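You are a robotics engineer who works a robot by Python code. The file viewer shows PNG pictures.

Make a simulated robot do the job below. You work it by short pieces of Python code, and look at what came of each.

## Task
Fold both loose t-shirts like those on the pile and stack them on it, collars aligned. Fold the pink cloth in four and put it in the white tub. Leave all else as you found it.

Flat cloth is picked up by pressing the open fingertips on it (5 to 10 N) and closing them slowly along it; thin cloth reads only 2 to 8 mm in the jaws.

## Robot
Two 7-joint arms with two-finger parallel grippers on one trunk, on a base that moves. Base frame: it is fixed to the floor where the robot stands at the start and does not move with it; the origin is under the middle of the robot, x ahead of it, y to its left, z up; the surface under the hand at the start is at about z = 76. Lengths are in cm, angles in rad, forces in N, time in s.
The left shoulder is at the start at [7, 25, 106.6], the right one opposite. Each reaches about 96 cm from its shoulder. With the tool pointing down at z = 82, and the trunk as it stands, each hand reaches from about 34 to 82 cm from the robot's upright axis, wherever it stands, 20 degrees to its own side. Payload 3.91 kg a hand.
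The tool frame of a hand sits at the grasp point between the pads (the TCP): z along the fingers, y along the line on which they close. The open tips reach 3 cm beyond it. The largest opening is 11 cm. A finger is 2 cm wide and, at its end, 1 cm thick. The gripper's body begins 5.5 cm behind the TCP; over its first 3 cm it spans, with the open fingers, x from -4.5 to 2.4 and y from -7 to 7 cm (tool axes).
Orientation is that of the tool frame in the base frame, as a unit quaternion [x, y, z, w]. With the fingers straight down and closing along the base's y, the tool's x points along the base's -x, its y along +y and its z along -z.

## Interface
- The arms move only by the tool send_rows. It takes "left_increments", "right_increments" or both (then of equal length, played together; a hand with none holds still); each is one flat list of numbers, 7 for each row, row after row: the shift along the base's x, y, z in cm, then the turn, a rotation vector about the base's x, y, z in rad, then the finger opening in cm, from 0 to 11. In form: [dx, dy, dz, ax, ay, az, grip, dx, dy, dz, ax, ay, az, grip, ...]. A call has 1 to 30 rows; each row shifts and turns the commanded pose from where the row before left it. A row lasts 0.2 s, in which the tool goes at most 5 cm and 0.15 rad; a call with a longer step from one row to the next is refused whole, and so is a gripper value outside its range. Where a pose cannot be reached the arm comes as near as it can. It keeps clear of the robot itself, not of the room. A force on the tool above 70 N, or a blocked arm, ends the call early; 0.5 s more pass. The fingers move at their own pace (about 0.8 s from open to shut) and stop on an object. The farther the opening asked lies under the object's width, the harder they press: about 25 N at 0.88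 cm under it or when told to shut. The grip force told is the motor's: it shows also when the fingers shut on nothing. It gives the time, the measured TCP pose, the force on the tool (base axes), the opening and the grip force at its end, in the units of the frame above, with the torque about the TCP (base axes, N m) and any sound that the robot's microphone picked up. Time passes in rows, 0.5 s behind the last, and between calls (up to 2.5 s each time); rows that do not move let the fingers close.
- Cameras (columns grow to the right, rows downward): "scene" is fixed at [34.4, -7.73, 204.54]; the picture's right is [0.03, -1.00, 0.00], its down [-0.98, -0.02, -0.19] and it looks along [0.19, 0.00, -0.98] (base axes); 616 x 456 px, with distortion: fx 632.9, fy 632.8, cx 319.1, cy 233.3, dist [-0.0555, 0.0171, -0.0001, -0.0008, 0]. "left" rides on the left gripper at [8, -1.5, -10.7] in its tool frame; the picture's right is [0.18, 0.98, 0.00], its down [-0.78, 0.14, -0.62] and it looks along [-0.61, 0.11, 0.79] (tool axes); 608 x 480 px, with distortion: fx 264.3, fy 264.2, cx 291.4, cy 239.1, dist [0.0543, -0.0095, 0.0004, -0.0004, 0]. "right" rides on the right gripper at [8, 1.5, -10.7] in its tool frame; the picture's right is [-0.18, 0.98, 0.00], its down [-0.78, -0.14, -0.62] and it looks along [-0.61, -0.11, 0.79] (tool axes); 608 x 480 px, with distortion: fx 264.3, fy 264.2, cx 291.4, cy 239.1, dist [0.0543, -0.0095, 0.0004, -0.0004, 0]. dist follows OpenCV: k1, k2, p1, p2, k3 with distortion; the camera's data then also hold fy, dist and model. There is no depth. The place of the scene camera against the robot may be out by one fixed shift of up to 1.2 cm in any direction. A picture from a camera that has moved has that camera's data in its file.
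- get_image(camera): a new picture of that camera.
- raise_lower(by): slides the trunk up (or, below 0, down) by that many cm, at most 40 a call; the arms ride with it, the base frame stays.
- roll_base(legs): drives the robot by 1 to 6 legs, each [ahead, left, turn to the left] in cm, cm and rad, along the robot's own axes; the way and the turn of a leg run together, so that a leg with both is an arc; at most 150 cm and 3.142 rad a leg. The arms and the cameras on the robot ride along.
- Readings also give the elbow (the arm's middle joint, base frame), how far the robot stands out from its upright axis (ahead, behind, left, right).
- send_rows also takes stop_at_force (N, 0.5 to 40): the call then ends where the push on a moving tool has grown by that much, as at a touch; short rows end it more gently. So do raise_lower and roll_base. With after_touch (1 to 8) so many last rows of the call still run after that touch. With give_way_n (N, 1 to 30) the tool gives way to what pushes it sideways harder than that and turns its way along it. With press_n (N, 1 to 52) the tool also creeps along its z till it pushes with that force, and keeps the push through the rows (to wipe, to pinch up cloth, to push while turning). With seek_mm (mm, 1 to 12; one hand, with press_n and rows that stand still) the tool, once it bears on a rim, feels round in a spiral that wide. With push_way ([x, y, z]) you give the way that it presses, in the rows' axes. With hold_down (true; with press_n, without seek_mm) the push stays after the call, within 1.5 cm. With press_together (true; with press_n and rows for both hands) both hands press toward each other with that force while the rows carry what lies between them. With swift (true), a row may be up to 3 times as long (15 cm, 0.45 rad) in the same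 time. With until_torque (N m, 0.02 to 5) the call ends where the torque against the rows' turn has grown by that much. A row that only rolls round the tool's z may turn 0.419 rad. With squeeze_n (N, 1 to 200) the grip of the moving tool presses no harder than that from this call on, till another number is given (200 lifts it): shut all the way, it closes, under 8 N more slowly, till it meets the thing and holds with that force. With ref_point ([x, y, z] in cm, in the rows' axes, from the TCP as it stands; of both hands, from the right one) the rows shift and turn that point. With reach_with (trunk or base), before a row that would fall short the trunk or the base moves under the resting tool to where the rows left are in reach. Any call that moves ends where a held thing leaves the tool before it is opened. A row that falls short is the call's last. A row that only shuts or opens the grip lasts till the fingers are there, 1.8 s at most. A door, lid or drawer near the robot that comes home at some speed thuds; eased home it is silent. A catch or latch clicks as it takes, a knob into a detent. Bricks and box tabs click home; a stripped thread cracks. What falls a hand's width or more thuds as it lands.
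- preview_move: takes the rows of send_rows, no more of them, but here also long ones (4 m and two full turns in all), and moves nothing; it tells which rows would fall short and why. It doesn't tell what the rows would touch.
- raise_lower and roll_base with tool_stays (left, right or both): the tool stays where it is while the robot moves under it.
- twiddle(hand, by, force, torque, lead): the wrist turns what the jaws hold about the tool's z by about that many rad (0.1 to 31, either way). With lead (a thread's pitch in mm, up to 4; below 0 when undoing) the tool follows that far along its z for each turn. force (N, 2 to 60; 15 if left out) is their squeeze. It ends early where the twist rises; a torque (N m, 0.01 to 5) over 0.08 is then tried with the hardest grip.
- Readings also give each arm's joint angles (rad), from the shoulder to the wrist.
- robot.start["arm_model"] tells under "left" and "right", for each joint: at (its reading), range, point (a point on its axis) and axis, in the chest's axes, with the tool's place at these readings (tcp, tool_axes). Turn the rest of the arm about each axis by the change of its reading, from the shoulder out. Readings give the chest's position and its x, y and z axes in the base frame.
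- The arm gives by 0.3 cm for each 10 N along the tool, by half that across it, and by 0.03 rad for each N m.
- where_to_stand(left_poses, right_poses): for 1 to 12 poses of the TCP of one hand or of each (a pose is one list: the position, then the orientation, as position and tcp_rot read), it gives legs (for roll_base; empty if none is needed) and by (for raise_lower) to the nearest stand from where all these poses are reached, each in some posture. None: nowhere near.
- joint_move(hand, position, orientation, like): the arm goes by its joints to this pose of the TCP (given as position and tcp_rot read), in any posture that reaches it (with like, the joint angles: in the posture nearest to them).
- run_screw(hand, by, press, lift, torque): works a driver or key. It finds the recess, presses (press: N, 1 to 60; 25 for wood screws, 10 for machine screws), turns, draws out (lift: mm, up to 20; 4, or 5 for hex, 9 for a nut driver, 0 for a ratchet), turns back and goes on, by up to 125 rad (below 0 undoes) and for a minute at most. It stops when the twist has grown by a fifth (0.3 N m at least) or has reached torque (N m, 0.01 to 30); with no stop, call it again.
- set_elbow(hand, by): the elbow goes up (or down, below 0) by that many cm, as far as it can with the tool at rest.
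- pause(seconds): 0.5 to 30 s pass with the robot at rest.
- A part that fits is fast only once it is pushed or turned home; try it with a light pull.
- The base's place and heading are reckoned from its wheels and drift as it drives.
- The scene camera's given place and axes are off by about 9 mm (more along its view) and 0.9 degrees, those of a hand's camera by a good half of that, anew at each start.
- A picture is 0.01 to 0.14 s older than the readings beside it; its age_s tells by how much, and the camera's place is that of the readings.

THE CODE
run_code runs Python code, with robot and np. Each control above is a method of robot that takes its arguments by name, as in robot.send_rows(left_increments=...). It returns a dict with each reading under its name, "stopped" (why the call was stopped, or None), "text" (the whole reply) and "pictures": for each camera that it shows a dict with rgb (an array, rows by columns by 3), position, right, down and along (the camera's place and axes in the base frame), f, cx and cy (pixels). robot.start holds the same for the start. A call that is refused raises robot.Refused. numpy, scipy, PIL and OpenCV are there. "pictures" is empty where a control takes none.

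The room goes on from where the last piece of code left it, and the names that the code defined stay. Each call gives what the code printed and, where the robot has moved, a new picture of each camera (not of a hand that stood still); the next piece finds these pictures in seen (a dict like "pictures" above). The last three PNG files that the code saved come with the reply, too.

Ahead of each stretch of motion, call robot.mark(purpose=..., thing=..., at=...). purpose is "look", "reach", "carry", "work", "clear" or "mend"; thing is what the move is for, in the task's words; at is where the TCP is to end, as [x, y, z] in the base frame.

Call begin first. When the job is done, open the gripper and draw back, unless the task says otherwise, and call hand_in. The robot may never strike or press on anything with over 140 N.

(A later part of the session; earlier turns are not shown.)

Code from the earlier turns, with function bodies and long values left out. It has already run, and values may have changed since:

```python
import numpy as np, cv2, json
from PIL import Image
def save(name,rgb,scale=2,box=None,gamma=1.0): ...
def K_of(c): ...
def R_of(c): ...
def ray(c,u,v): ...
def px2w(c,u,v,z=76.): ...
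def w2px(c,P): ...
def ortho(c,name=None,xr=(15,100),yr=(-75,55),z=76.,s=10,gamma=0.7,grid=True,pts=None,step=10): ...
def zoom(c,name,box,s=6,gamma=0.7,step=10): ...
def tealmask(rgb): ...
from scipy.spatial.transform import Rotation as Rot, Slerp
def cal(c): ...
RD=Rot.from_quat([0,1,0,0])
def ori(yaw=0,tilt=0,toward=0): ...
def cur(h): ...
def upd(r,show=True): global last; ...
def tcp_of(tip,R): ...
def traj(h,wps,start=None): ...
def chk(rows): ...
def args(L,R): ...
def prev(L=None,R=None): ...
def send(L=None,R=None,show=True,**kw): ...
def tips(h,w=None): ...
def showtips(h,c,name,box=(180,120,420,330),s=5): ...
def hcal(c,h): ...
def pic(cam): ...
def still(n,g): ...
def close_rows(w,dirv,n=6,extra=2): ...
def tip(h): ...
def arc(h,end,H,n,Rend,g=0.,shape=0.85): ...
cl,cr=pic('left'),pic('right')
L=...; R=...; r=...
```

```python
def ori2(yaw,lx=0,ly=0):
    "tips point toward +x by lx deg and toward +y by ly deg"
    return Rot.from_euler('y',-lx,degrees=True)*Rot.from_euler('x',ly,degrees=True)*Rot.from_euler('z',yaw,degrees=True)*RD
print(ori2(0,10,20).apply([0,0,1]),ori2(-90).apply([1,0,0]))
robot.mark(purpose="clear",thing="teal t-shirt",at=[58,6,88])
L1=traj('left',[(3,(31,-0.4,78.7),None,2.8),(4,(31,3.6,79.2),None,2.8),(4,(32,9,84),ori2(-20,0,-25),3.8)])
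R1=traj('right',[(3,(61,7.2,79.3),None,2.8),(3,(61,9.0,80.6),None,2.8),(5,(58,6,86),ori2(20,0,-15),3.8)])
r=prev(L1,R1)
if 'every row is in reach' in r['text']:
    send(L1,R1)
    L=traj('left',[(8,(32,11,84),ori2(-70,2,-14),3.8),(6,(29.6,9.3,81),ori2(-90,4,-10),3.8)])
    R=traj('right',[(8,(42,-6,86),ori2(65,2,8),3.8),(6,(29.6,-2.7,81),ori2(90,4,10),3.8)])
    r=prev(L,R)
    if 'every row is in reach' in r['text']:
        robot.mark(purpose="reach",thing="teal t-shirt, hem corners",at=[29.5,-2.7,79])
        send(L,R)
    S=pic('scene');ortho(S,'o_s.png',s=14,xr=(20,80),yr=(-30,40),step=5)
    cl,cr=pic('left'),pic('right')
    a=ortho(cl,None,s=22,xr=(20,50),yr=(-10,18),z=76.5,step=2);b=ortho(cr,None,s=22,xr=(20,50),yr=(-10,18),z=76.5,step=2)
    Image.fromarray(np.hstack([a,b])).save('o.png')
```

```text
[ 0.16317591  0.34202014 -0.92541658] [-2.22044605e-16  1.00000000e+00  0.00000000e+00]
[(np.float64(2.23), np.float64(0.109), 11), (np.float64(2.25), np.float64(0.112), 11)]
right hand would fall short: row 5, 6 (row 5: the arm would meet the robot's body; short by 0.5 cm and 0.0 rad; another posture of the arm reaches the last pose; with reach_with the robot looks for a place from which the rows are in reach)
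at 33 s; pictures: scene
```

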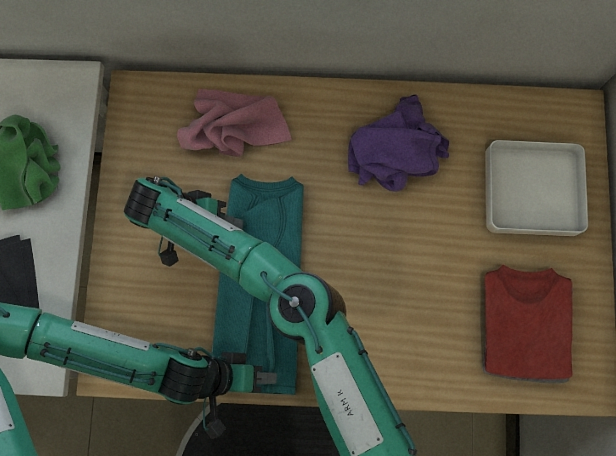

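```python
L1=traj('left',[(3,(31,-0.4,78.7),None,2.8),(4,(31,3.6,79.2),None,2.8),(4,(32,9,84),ori2(-20,0,-25),3.8)])
R1=traj('right',[(3,(61,7.2,79.3),None,2.8),(3,(61,8.2,81.2),ori2(0,0,-33),2.8),(5,(58,4,86),ori2(20,0,-10),3.8)])
r=prev(L1,R1)
if 'every row is in reach' in r['text']:
    send(L1,R1)
    L=traj('left',[(8,(32,11,84),ori2(-70,2,-14),3.8),(6,(29.6,9.3,81),ori2(-90,4,-10),3.8)])
    R=traj('right',[(8,(42,-6,86),ori2(65,2,8),3.8),(6,(29.6,-2.7,81),ori2(90,4,10),3.8)])
    r=prev(L,R)
    if 'every row is in reach' in r['text']:
        robot.mark(purpose="reach",thing="teal t-shirt, hem corners",at=[29.5,-2.7,79])
        send(L,R)
    S=pic('scene');ortho(S,'o_s.png',s=14,xr=(20,80),yr=(-30,40),step=5)
    cl,cr=pic('left'),pic('right')
    a=ortho(cl,None,s=22,xr=(20,50),yr=(-10,18),z=76.5,step=2);b=ortho(cr,None,s=22,xr=(20,50),yr=(-10,18),z=76.5,step=2)
    Image.fromarray(np.hstack([a,b])).save('o.png')
```

```text
[(np.float64(2.23), np.float64(0.109), 11), (np.float64(2.24), np.float64(0.106), 11)]
every row is in reach
t 36.5 stopped: None
  left tcp [31.98 10.21 86.73] tip [31.97  8.94 84.01] F [0.1, -0.6, -0.1] w 3.86 gf 0.0 elb [36.91, 51.59, 119.1]
  right tcp [58.05  4.48 88.92] tip [58.04  3.96 85.97] F [0.6, 0.0, -0.1] w 3.79 gf 0.1 elb [46.49, -27.3, 112.69]
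[(np.float64(1.06), np.float64(0.113), 14), (np.float64(3.05), np.float64(0.106), 14)]
every row is in reach
t 40.4 stopped: None
  left tcp [29.39  9.9  83.91] tip [29.59  9.37 80.96] F [-0.1, -0.4, -0.3] w 3.86 gf 0.1 elb [42.8, 43.0, 118.9]
  right tcp [29.31 -3.33 84.04] tip [29.51 -2.8  81.09] F [0.1, 0.2, -0.1] w 3.79 gf 0.0 elb [42.0, -40.61, 106.89]
at 40 s; pictures: scene, right, left, o_s.png, o.png
```

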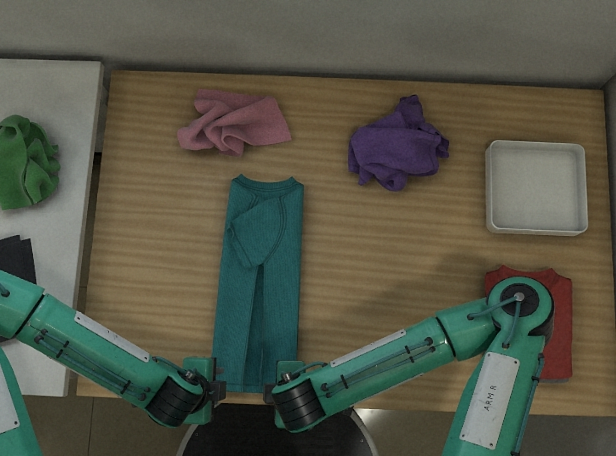

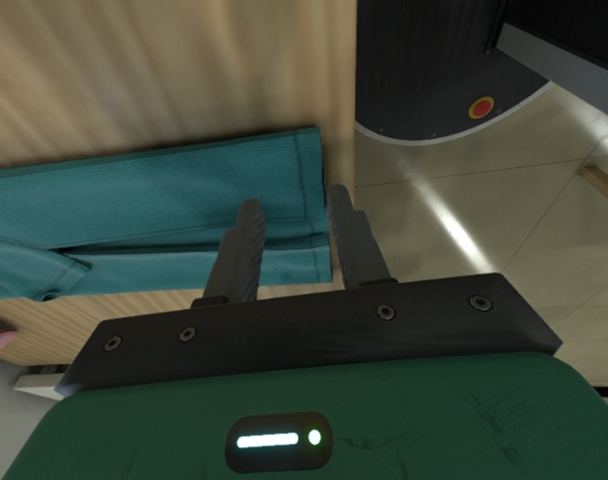

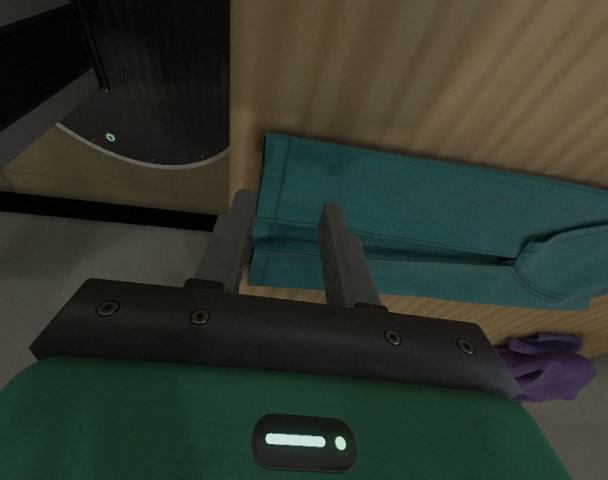

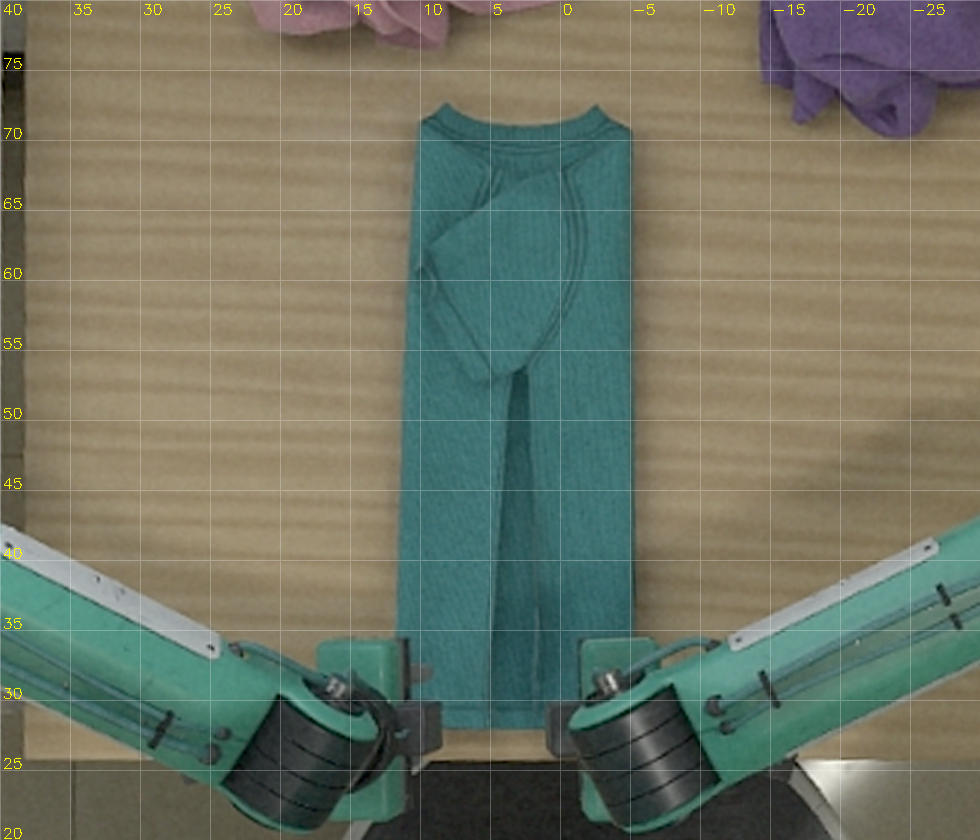

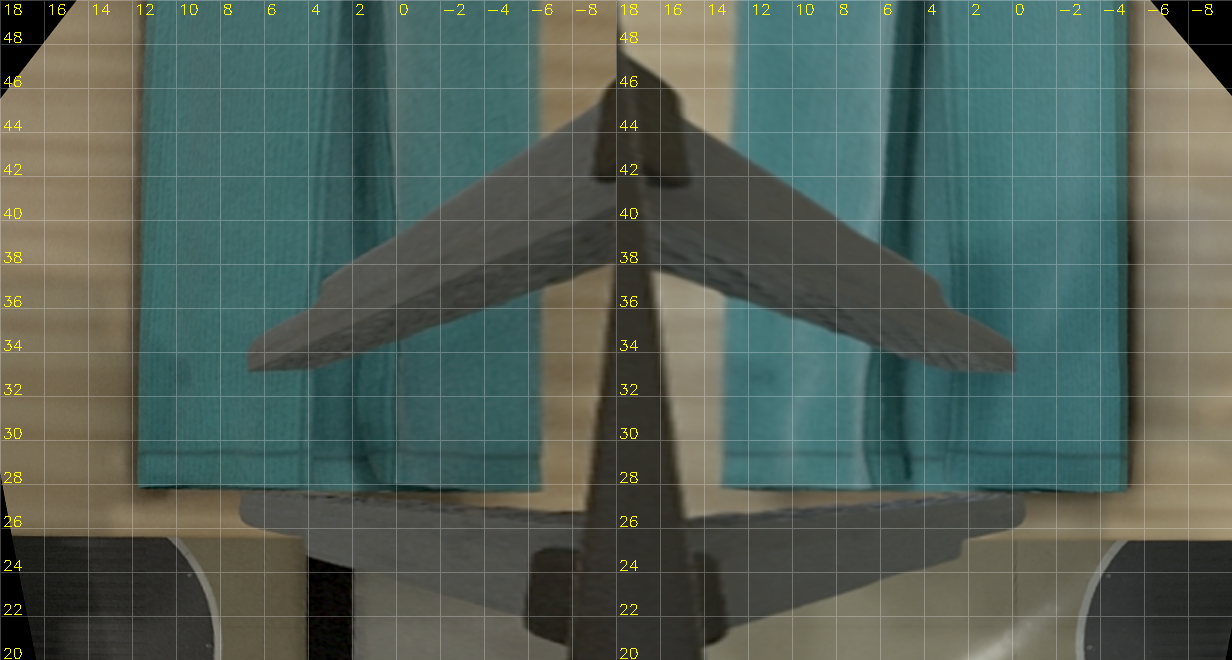

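```python
L=traj('left',[(2,(29.35,9.2,78.6),None,3.8),(2,(29.35,9.2,77.0),None,None)])
R=traj('right',[(2,(29.2,-2.7,78.6),None,3.8),(2,(29.2,-2.7,77.0),None,None)])
send(L,R,show=False)
robot.mark(purpose="work",thing="teal t-shirt, pinch hem corners",at=[31,-3,79])
r=send(np.vstack([still(5,3.8),close_rows(3.8,(1,0,0))]),np.vstack([still(5,3.8),close_rows(3.8,(1,0,0))]),press_n=7)
cl,cr=pic('left'),pic('right')
Image.fromarray(np.hstack([zoom(cl,None,(170,80,410,300),3,step=0),zoom(cr,None,(170,80,410,300),3,step=0)])).save('z.png')
L=arc('left',(67.2,8.5,79.7),16.0,24,ori2(-90,-24,-10))
R=arc('right',(67.2,-3.2,79.7),16.0,24,ori2(90,-24,10))
r=prev(L,R)
```

```text
t 44.4 stopped: None
  left tcp [30.74  9.54 79.3 ] tip [30.93  9.01 76.35] F [-2.2, -0.9, 7.0] w 0.65 gf 7.1 elb [41.92, 44.09, 113.59]
  right tcp [30.6  -3.02 79.41] tip [30.81 -2.48 76.47] F [-1.5, 1.2, 7.3] w 0.43 gf 24.5 elb [41.0, -40.9, 104.82]
[(np.float64(2.53), np.float64(0.025), 24), (np.float64(2.54), np.float64(0.026), 24)]
every row is in reach
at 45 s; pictures: scene, right, left, z.png
```

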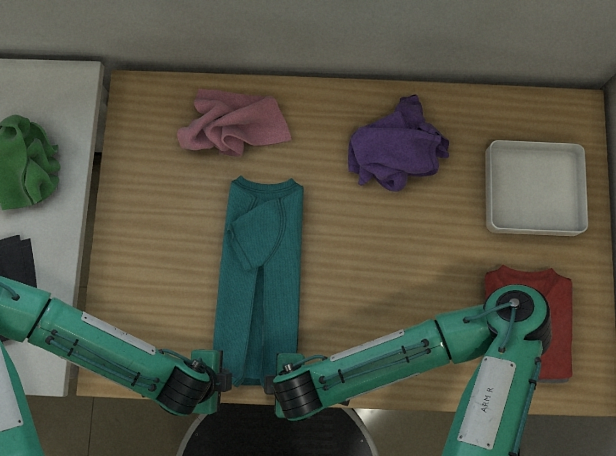

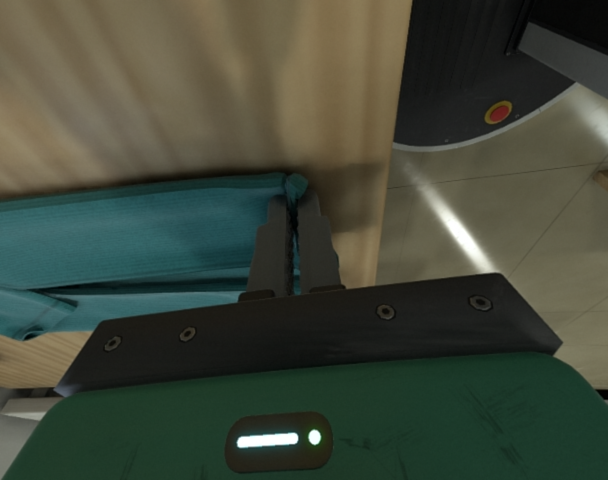

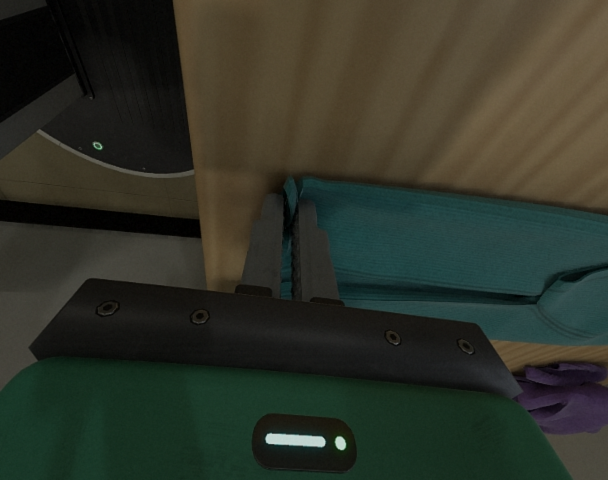

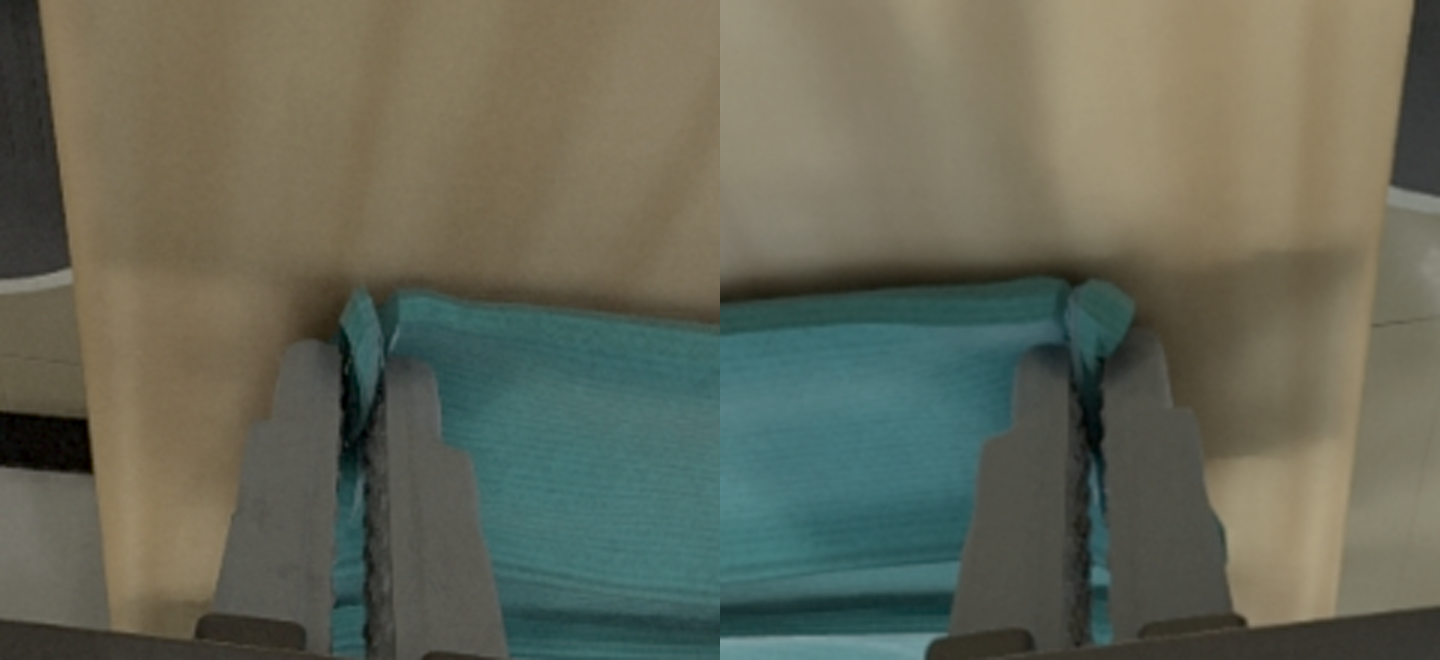

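```python
L=arc('left',(66.7,8.4,79.7),16.0,22,ori2(-90,-26,-10))
R=arc('right',(66.7,-3.1,79.7),16.0,22,ori2(90,-26,10))
r=prev(L,R)
if 'every row is in reach' in r['text']:
    robot.mark(purpose="work",thing="teal t-shirt, fold hem to shoulders",at=[68,-3.6,82])
    send(L,R)
    S=pic('scene');ortho(S,'o_s.png',s=18,xr=(35,80),yr=(-20,30),step=5,z=77)
    cl,cr=pic('left'),pic('right')
    Image.fromarray(np.hstack([zoom(cl,None,(100,80,450,330),2,step=0),zoom(cr,None,(130,80,480,330),2,step=0)])).save('z.png')
```

```text
[(np.float64(2.73), np.float64(0.029), 22), (np.float64(2.74), np.float64(0.03), 22)]
every row is in reach
t 49.6 stopped: None
  left tcp [68.11  8.93 82.09] tip [66.83  8.41 79.43] F [-0.2, -0.4, -0.1] w 0.6 gf 6.8 elb [46.19, 30.39, 112.29]
  right tcp [68.14 -3.61 82.06] tip [66.84 -3.12 79.4 ] F [0.7, 0.6, -0.1] w 0.43 gf 25.0 elb [45.62, -26.3, 108.1]
at 50 s; pictures: scene, right, left, o_s.png, z.png
```

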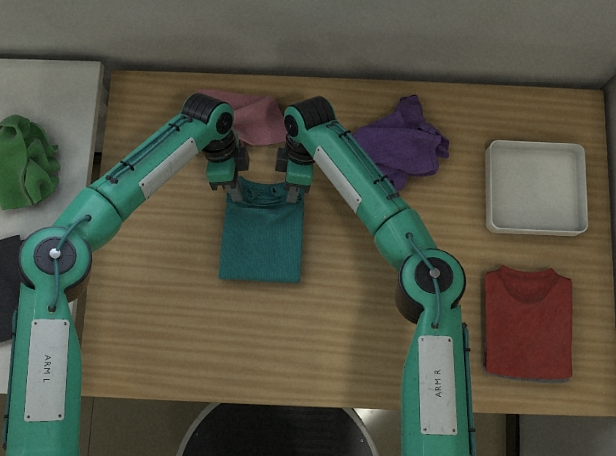

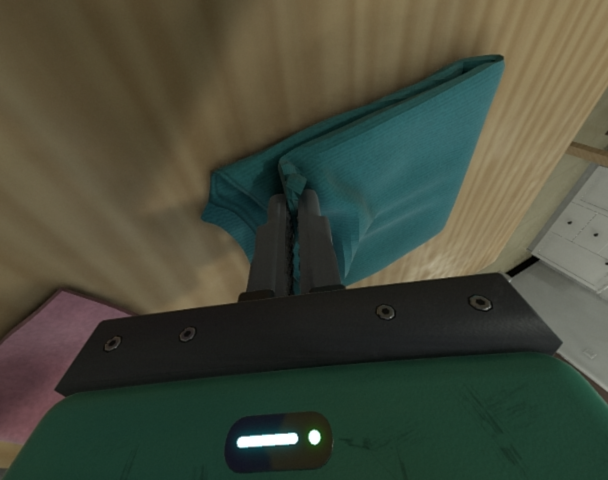

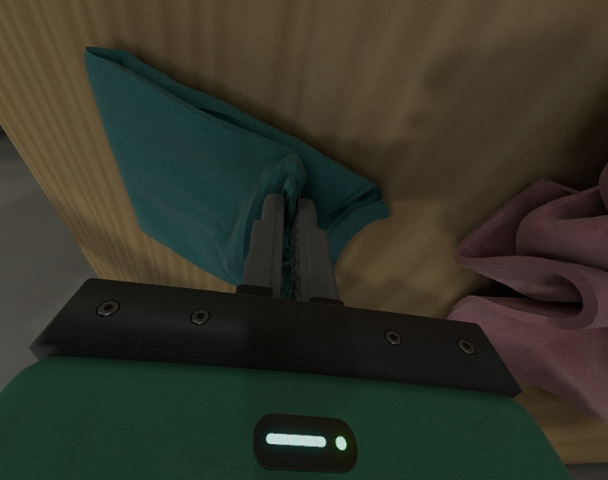

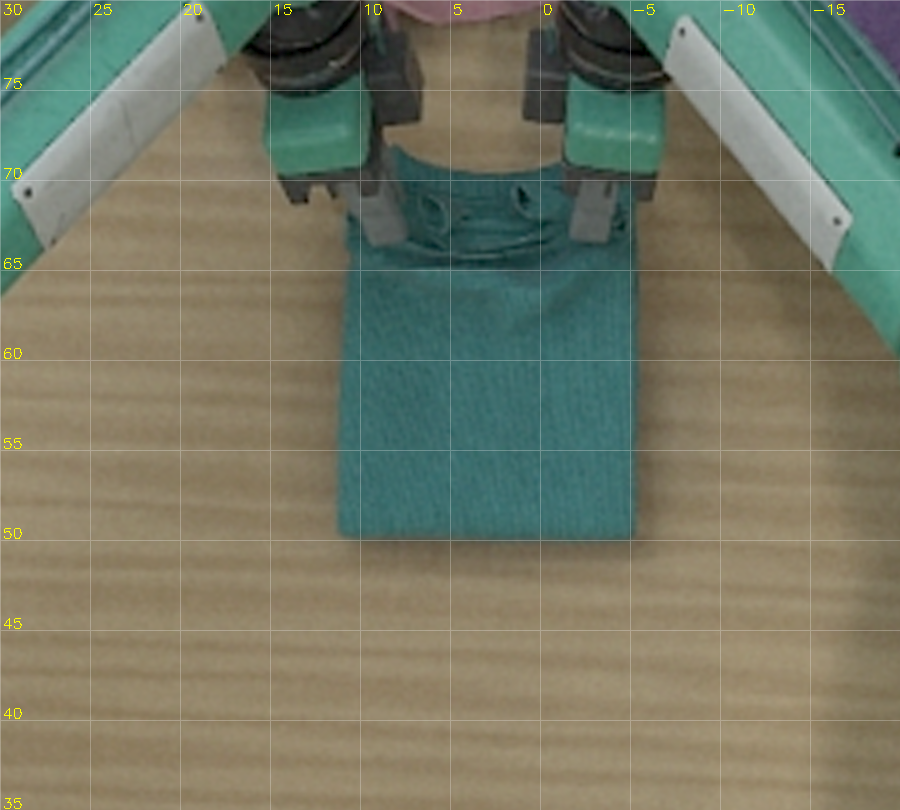

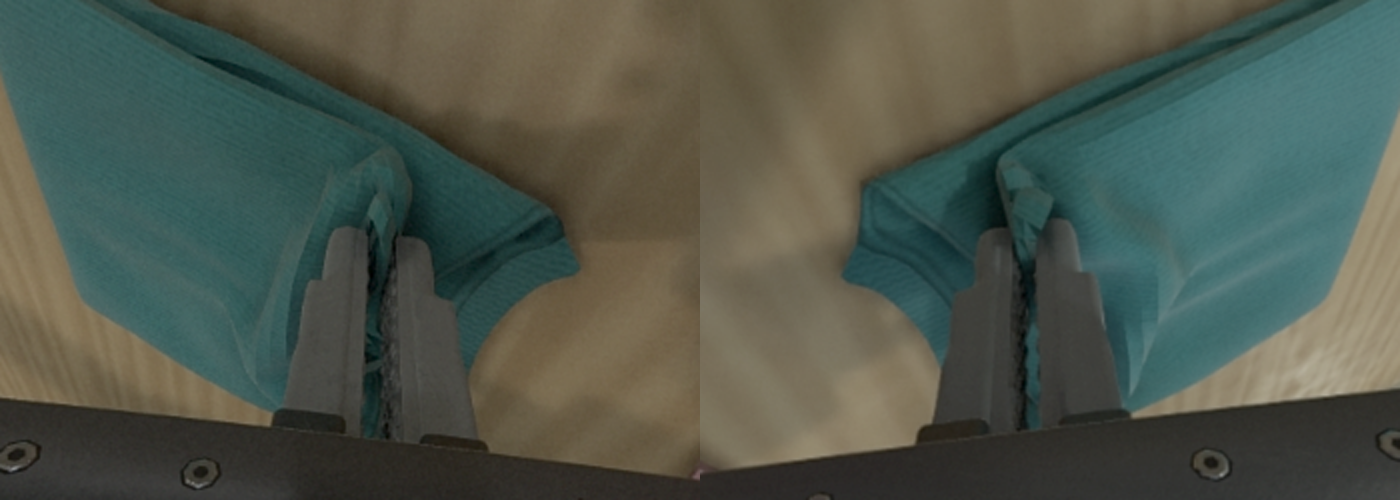

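```python
L1=traj('left',[(2,(67.3,8.8,79.2),None,0),(3,(67.6,8.8,79.3),None,2.8),(4,(71.5,8.6,79.2),ori2(-90,-15,-10),2.8),(4,(72,9,84),ori2(-110,-12,-8),4.6)])
R1=traj('right',[(2,(67.3,-3.5,79.2),None,0),(3,(67.6,-3.5,79.3),None,2.8),(4,(71.5,-3.2,79.2),ori2(90,-15,10),2.8),(4,(69,-6,84),ori2(70,-6,10),4.6)])
r=prev(L1,R1)
if 'every row is in reach' in r['text']:
    robot.mark(purpose="clear",thing="teal t-shirt",at=[70,-6,87])
    send(L1,R1)
    S=pic('scene');ortho(S,'o_s.png',s=18,xr=(35,80),yr=(-20,30),step=5,z=77)
    L=traj('left',[(7,(70,5,85),ori2(-155,-12,0),4.6),(6,(66,-3.2,82),ori2(-180,-12,6),4.6)])
    R=traj('right',[(7,(56,-6,85),ori2(25,8,8),4.6),(6,(53.5,-3.4,82),ori2(0,12,6),4.6)])
    r=prev(L,R)
```

```text
[(np.float64(1.79), np.float64(0.091), 13), (np.float64(2.44), np.float64(0.089), 13)]
every row is in reach
t 53.7 stopped: None
  left tcp [72.57  9.4  86.94] tip [71.96  8.98 84.03] F [-0.2, -0.6, -0.1] w 4.56 gf 0.1 elb [46.39, 31.79, 116.49]
  right tcp [69.24 -6.48 87.08] tip [68.93 -5.94 84.15] F [0.5, 0.6, -0.1] w 4.56 gf 0.0 elb [45.2, -35.8, 113.0]
[(np.float64(2.09), np.float64(0.115), 13), (np.float64(2.68), np.float64(0.112), 13)]
every row is in reach
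at 54 s; pictures: scene, right, left, o_s.png
```

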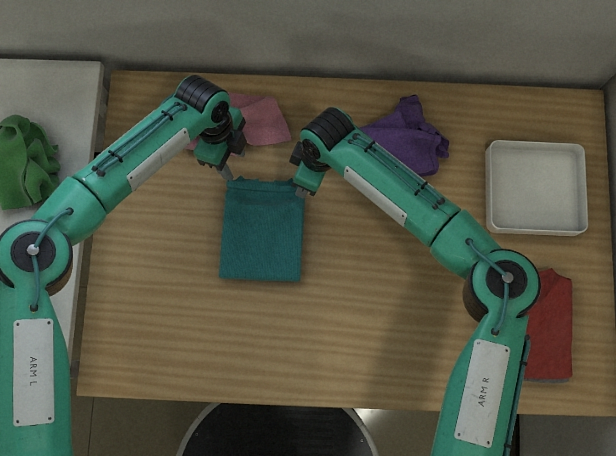

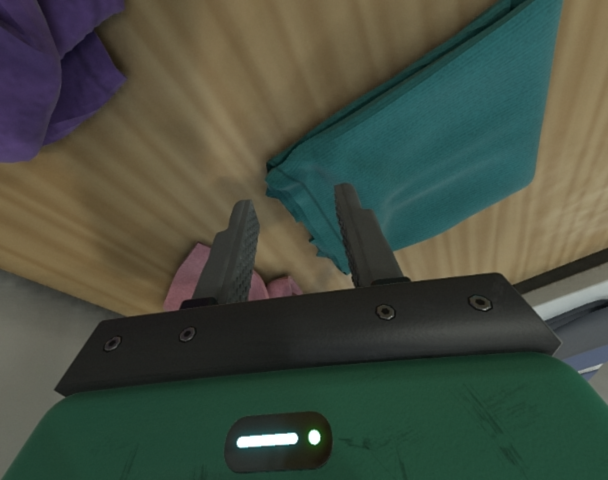

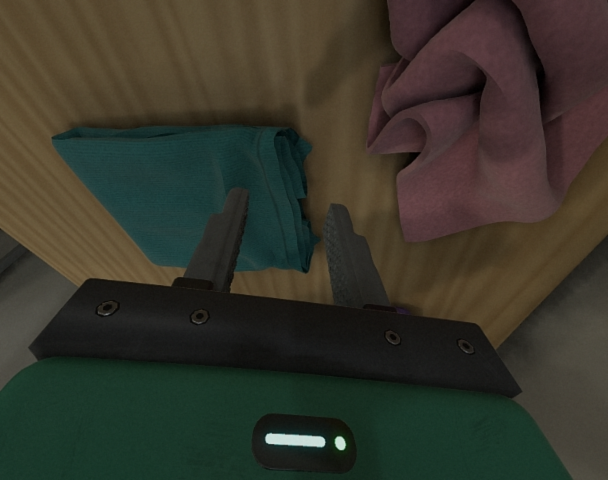

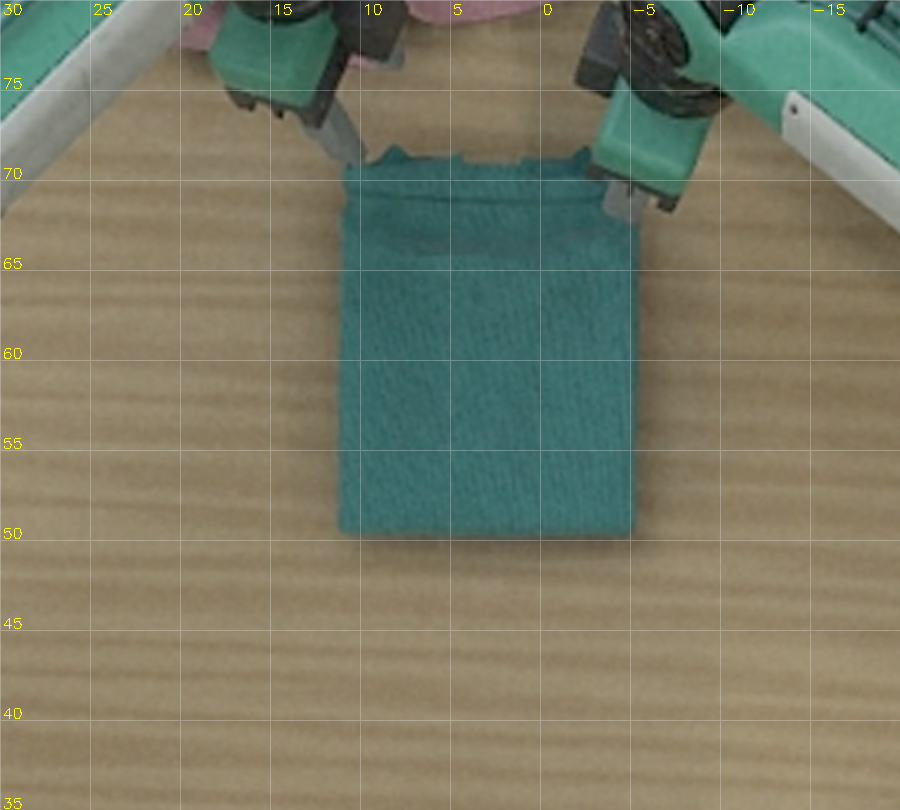

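```python
L=traj('left',[(7,(70,5,85),ori2(-155,-12,0),4.8),(6,(66.8,-3.2,81),ori2(-180,-12,8),4.8)])
R=traj('right',[(7,(56,-6,85),ori2(25,8,8),4.8),(6,(53.8,-3.4,81),ori2(0,12,8),4.8)])
r=prev(L,R)
if 'every row is in reach' in r['text']:
    robot.mark(purpose="reach",thing="folded teal t-shirt, right edge",at=[66.8,-3.6,79.5])
    send(L,R)
    cl,cr=pic('left'),pic('right')
    a=ortho(cl,None,s=22,xr=(46,76),yr=(-14,14),z=76.6,step=2);b=ortho(cr,None,s=22,xr=(46,76),yr=(-14,14),z=76.6,step=2)
    Image.fromarray(np.hstack([a,b])).save('o.png')
```

```text
[(np.float64(2.14), np.float64(0.115), 13), (np.float64(2.71), np.float64(0.112), 13)]
every row is in reach
t 57.7 stopped: None
  left tcp [67.4  -3.55 83.92] tip [66.78 -3.13 81.01] F [-0.3, -0.4, -0.4] w 4.85 gf 0.1 elb [46.39, 19.29, 114.09]
  right tcp [53.25 -3.87 83.88] tip [53.87 -3.45 80.97] F [0.4, 0.2, 0.0] w 4.87 gf 0.0 elb [42.49, -41.89, 111.0]
at 58 s; pictures: scene, right, left, o.png
```

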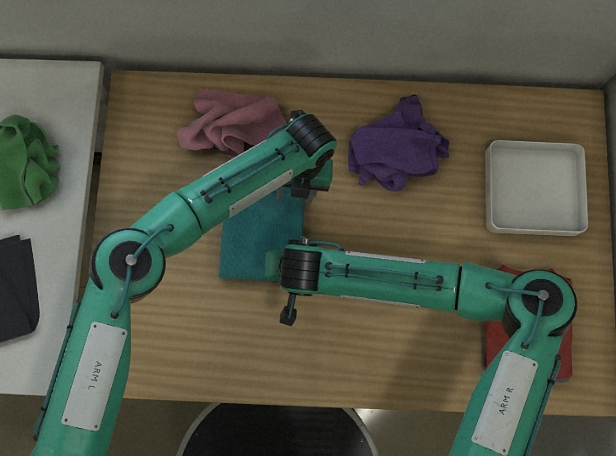

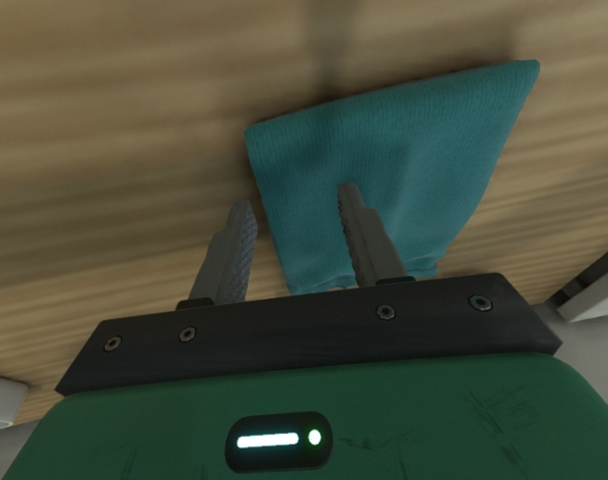

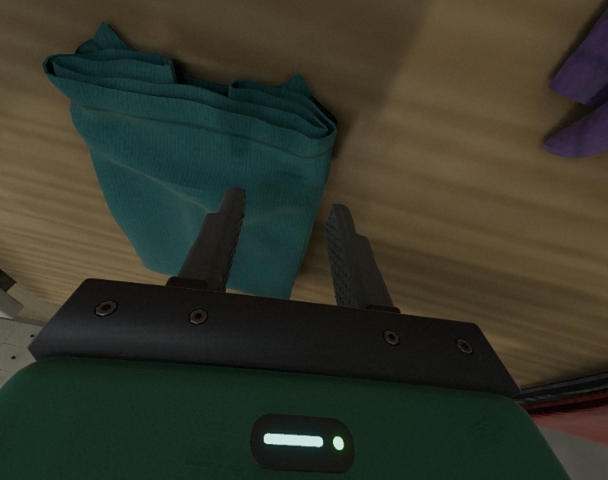

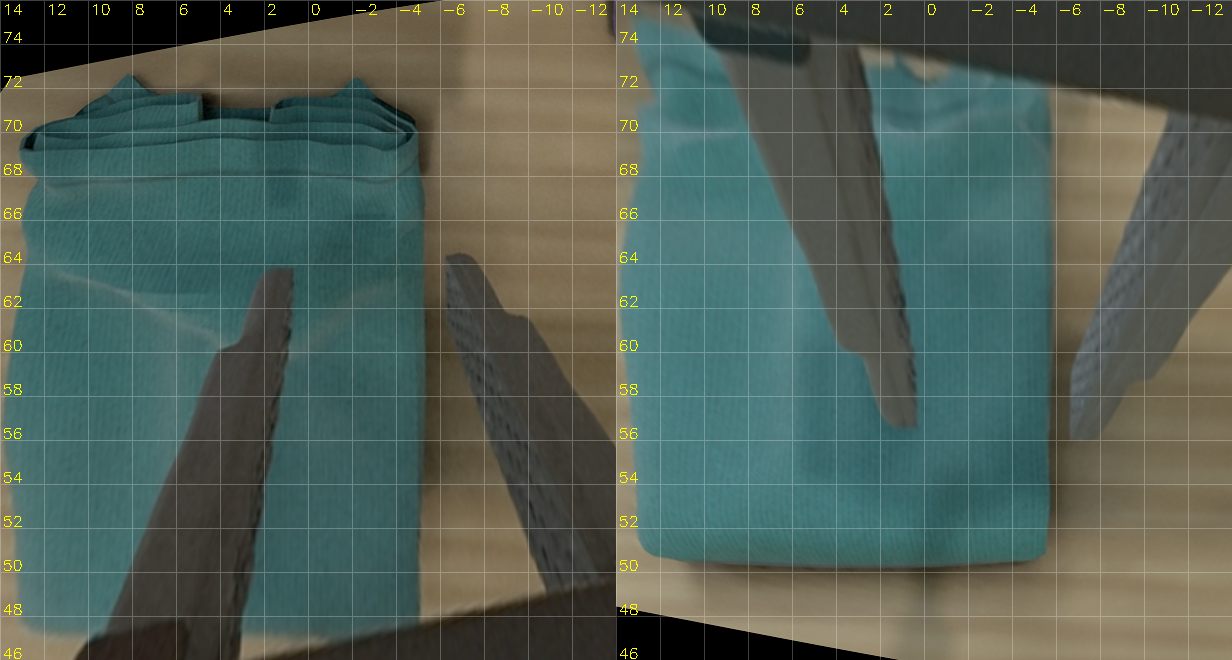

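```python
L=traj('left',[(2,(66.8,-3.4,78.8),None,4.8),(3,(66.8,-3.4,77.1),None,None)])
R=traj('right',[(2,(53.8,-3.8,78.8),None,4.8),(3,(53.8,-3.8,77.1),None,None)])
send(L,R,show=False)
r=send(still(6,4.8),still(6,4.8),press_n=8)
print(r['left_torque'],r['right_torque'])
for h in('left','right'): print(h,np.round(tips(h),2).tolist())
```

```text
t 60.6 stopped: None
  left tcp [67.31 -3.72 79.28] tip [66.7  -3.31 76.37] F [-0.2, 0.0, 8.3] w 4.82 gf 0.1 elb [45.6, 17.61, 110.69]
  right tcp [53.23 -4.06 79.58] tip [53.85 -3.64 76.68] F [-0.9, -1.4, 6.6] w 4.85 gf 0.1 elb [42.09, -41.49, 108.7]
[-0.04, -0.01, -0.03] [0.17, 0.08, 0.03]
left [[65.8, -0.92, 76.9], [67.76, -0.93, 76.49], [65.83, 0.07, 77.03], [67.79, 0.06, 76.62], [65.64, -5.69, 76.26], [67.6, -5.7, 75.84], [65.61, -6.68, 76.12], [67.57, -6.69, 75.71]]
right [[54.91, -6.03, 76.55], [52.96, -6.04, 76.13], [54.95, -7.02, 76.42], [52.99, -7.03, 76.0], [54.74, -1.23, 77.22], [52.79, -1.24, 76.8], [54.71, -0.24, 77.35], [52.75, -0.25, 76.93]]
at 61 s; pictures: scene, right, left
```

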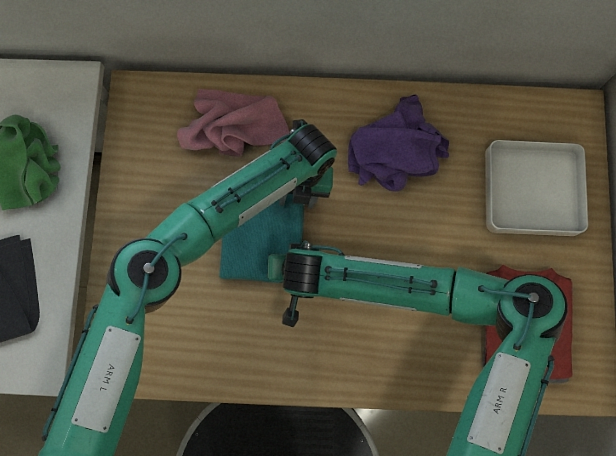

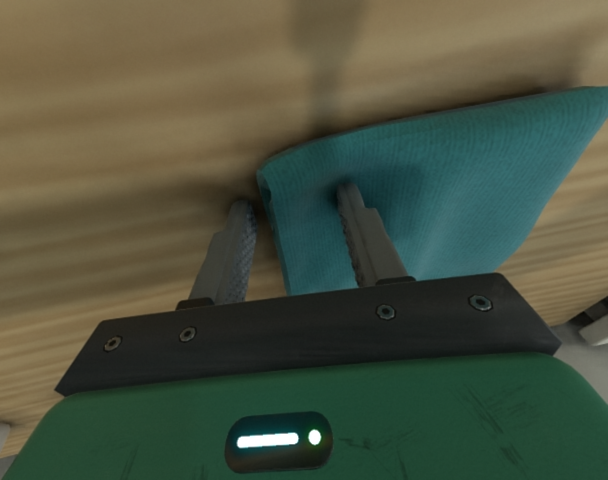

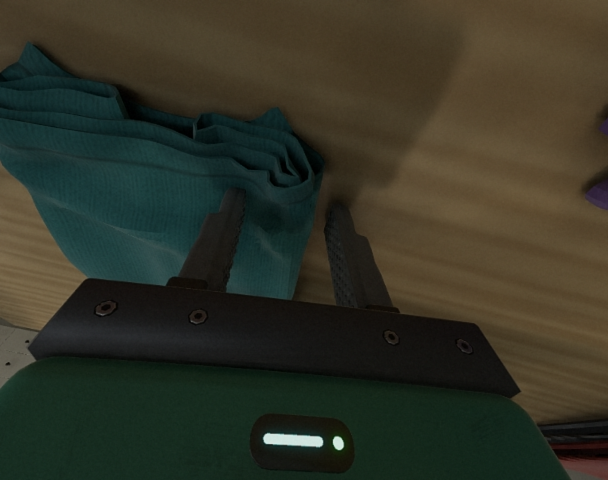

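```python
def scoop_rows(h,w,inward,dtilt,wend=1.2,n=7,extra=2,dz=0.):
    "close with the inner finger fixed in xy and the outer fingertip kept at its height, leaning by dtilt deg more toward 'inward'"
    p,R=cur(h); inward=np.array(inward,float); s=np.sign(R.apply([0,1,0])@inward)
    I=lambda p,R,w:p+R.apply([0,s*w/2,3]); O=lambda p,R,w:p+R.apply([0,-s*(w/2+.6),3])
    I0=I(p,R,w);Oz=O(p,R,w)[2]; ax=np.array([inward[1],-inward[0],0])
    ws=list(np.linspace(w,1.8,n)[1:])+[0.]; rows=[];pp,pR=p,R
    for k,g in enumerate(ws):
        u=(k+1)/len(ws); Rk=Rot.from_rotvec(ax*np.radians(dtilt*u))*R; wk=max(g,wend)
        q=I0-I(np.zeros(3),Rk,wk); q[2]=Oz+dz*u-O(np.zeros(3),Rk,wk)[2]
        rows.append(list(q-pp)+list((Rk*pR.inv()).as_rotvec())+[g]); pp,pR=q,Rk
    return np.array(rows+[[0]*7]*extra,float)
L=scoop_rows('left',4.8,(0,1,0),9);R=scoop_rows('right',4.8,(0,1,0),10)
print(L.sum(0).round(2),R.sum(0).round(2))
r=prev(L,R)
robot.mark(purpose="work",thing="folded teal t-shirt, pinch right edge",at=[67,-2.3,79.2])
r=send(L,R,press_n=7)
print(r['left_torque'],r['right_torque'])
cl,cr=pic('left'),pic('right')
Image.fromarray(np.hstack([zoom(cl,None,(170,80,410,300),3,step=0,gamma=.55),zoom(cr,None,(170,80,410,300),3,step=0)])).save('z.png')
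```

```text
[ 0.06  1.35 -0.16  0.16 -0.    0.   18.3 ] [-0.06  1.31 -0.16  0.17  0.    0.   18.3 ]
[(np.float64(0.24), np.float64(0.022), 9), (np.float64(0.24), np.float64(0.025), 9)]
every row is in reach
t 67.0 stopped: None
  left tcp [67.34 -2.44 79.23] tip [66.72 -1.58 76.42] F [-0.9, -2.0, 7.3] w 0.82 gf 19.5 elb [44.91, 15.08, 110.29]
  right tcp [53.23 -2.81 79.71] tip [53.87 -1.89 76.93] F [2.0, -0.4, 8.3] w 0.77 gf 17.6 elb [40.69, -43.42, 107.09]
[0.13, -0.01, -0.03] [0.1, -0.05, -0.05]
at 68 s; pictures: scene, right, left, z.png
```

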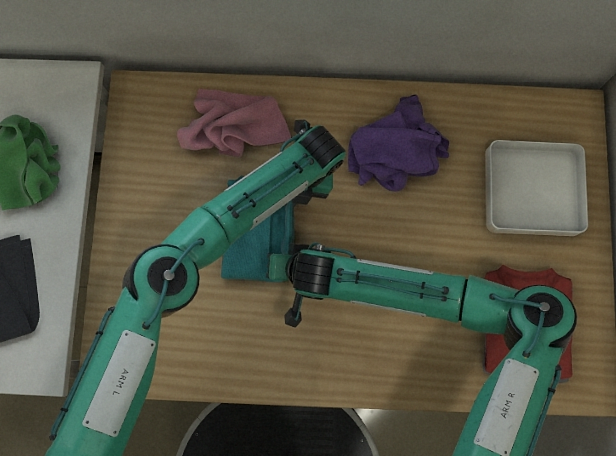

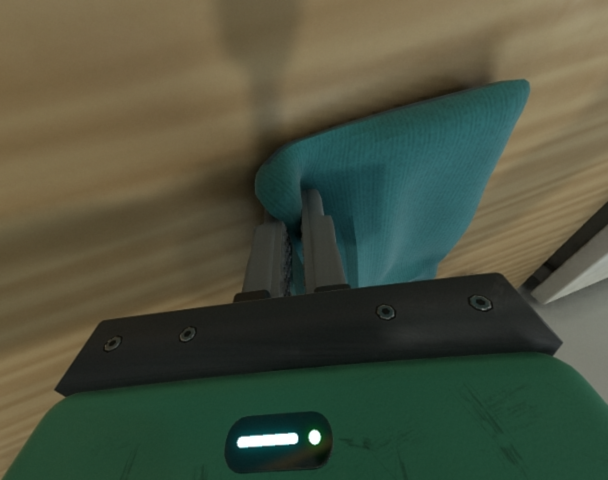

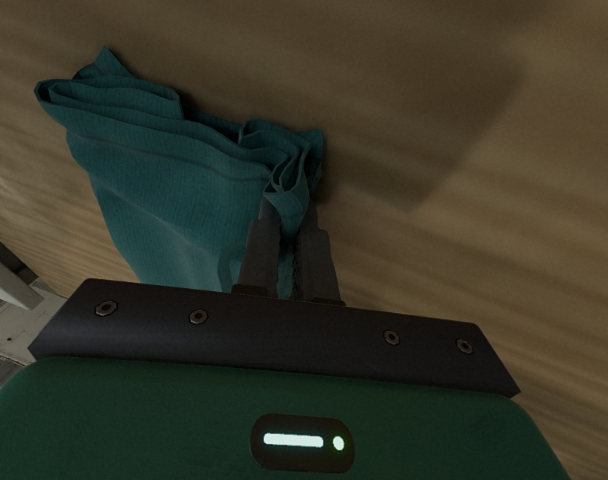

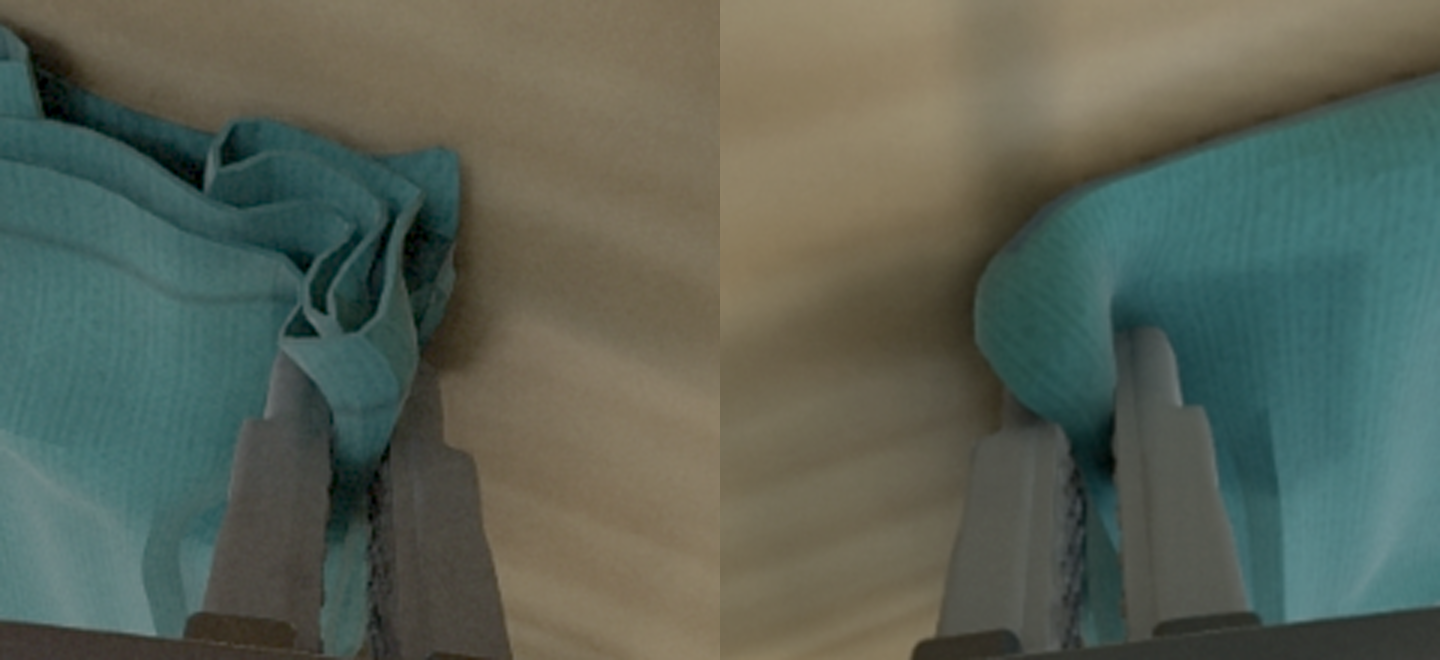

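```python
robot.mark(purpose="carry",thing="folded teal t-shirt",at=[67,0,88])
L=traj('left',[(8,(66.7,0.0,85),ori2(-180,-12,5),0)])
R=traj('right',[(8,(53.8,-0.2,85.3),ori2(0,12,5),0)])
r=prev(L,R)
r=send(L,R)
cl,cr=pic('left'),pic('right')
Image.fromarray(np.hstack([zoom(cl,None,(100,20,420,300),2.5,step=0,gamma=.55),zoom(cr,None,(160,20,480,300),2.5,step=0)])).save('z.png')
S=pic('scene');zoom(S,'zs.png',(190,150,360,310),5,step=0)
```

```text
[(np.float64(1.13), np.float64(0.026), 8), (np.float64(1.11), np.float64(0.029), 8)]
every row is in reach
t 71.6 stopped: None
  left tcp [67.29 -0.22 87.68] tip [6.668e+01 6.000e-02 8.476e+01] F [-0.9, -0.2, -0.3] w 0.77 gf 17.5 elb [47.0, 24.89, 116.3]
  right tcp [53.08 -0.52 87.81] tip [53.68 -0.27 84.88] F [0.6, 0.0, -0.3] w 0.72 gf 16.0 elb [44.43, -38.3, 113.0]
at 72 s; pictures: scene, right, left, z.png, zs.png
```

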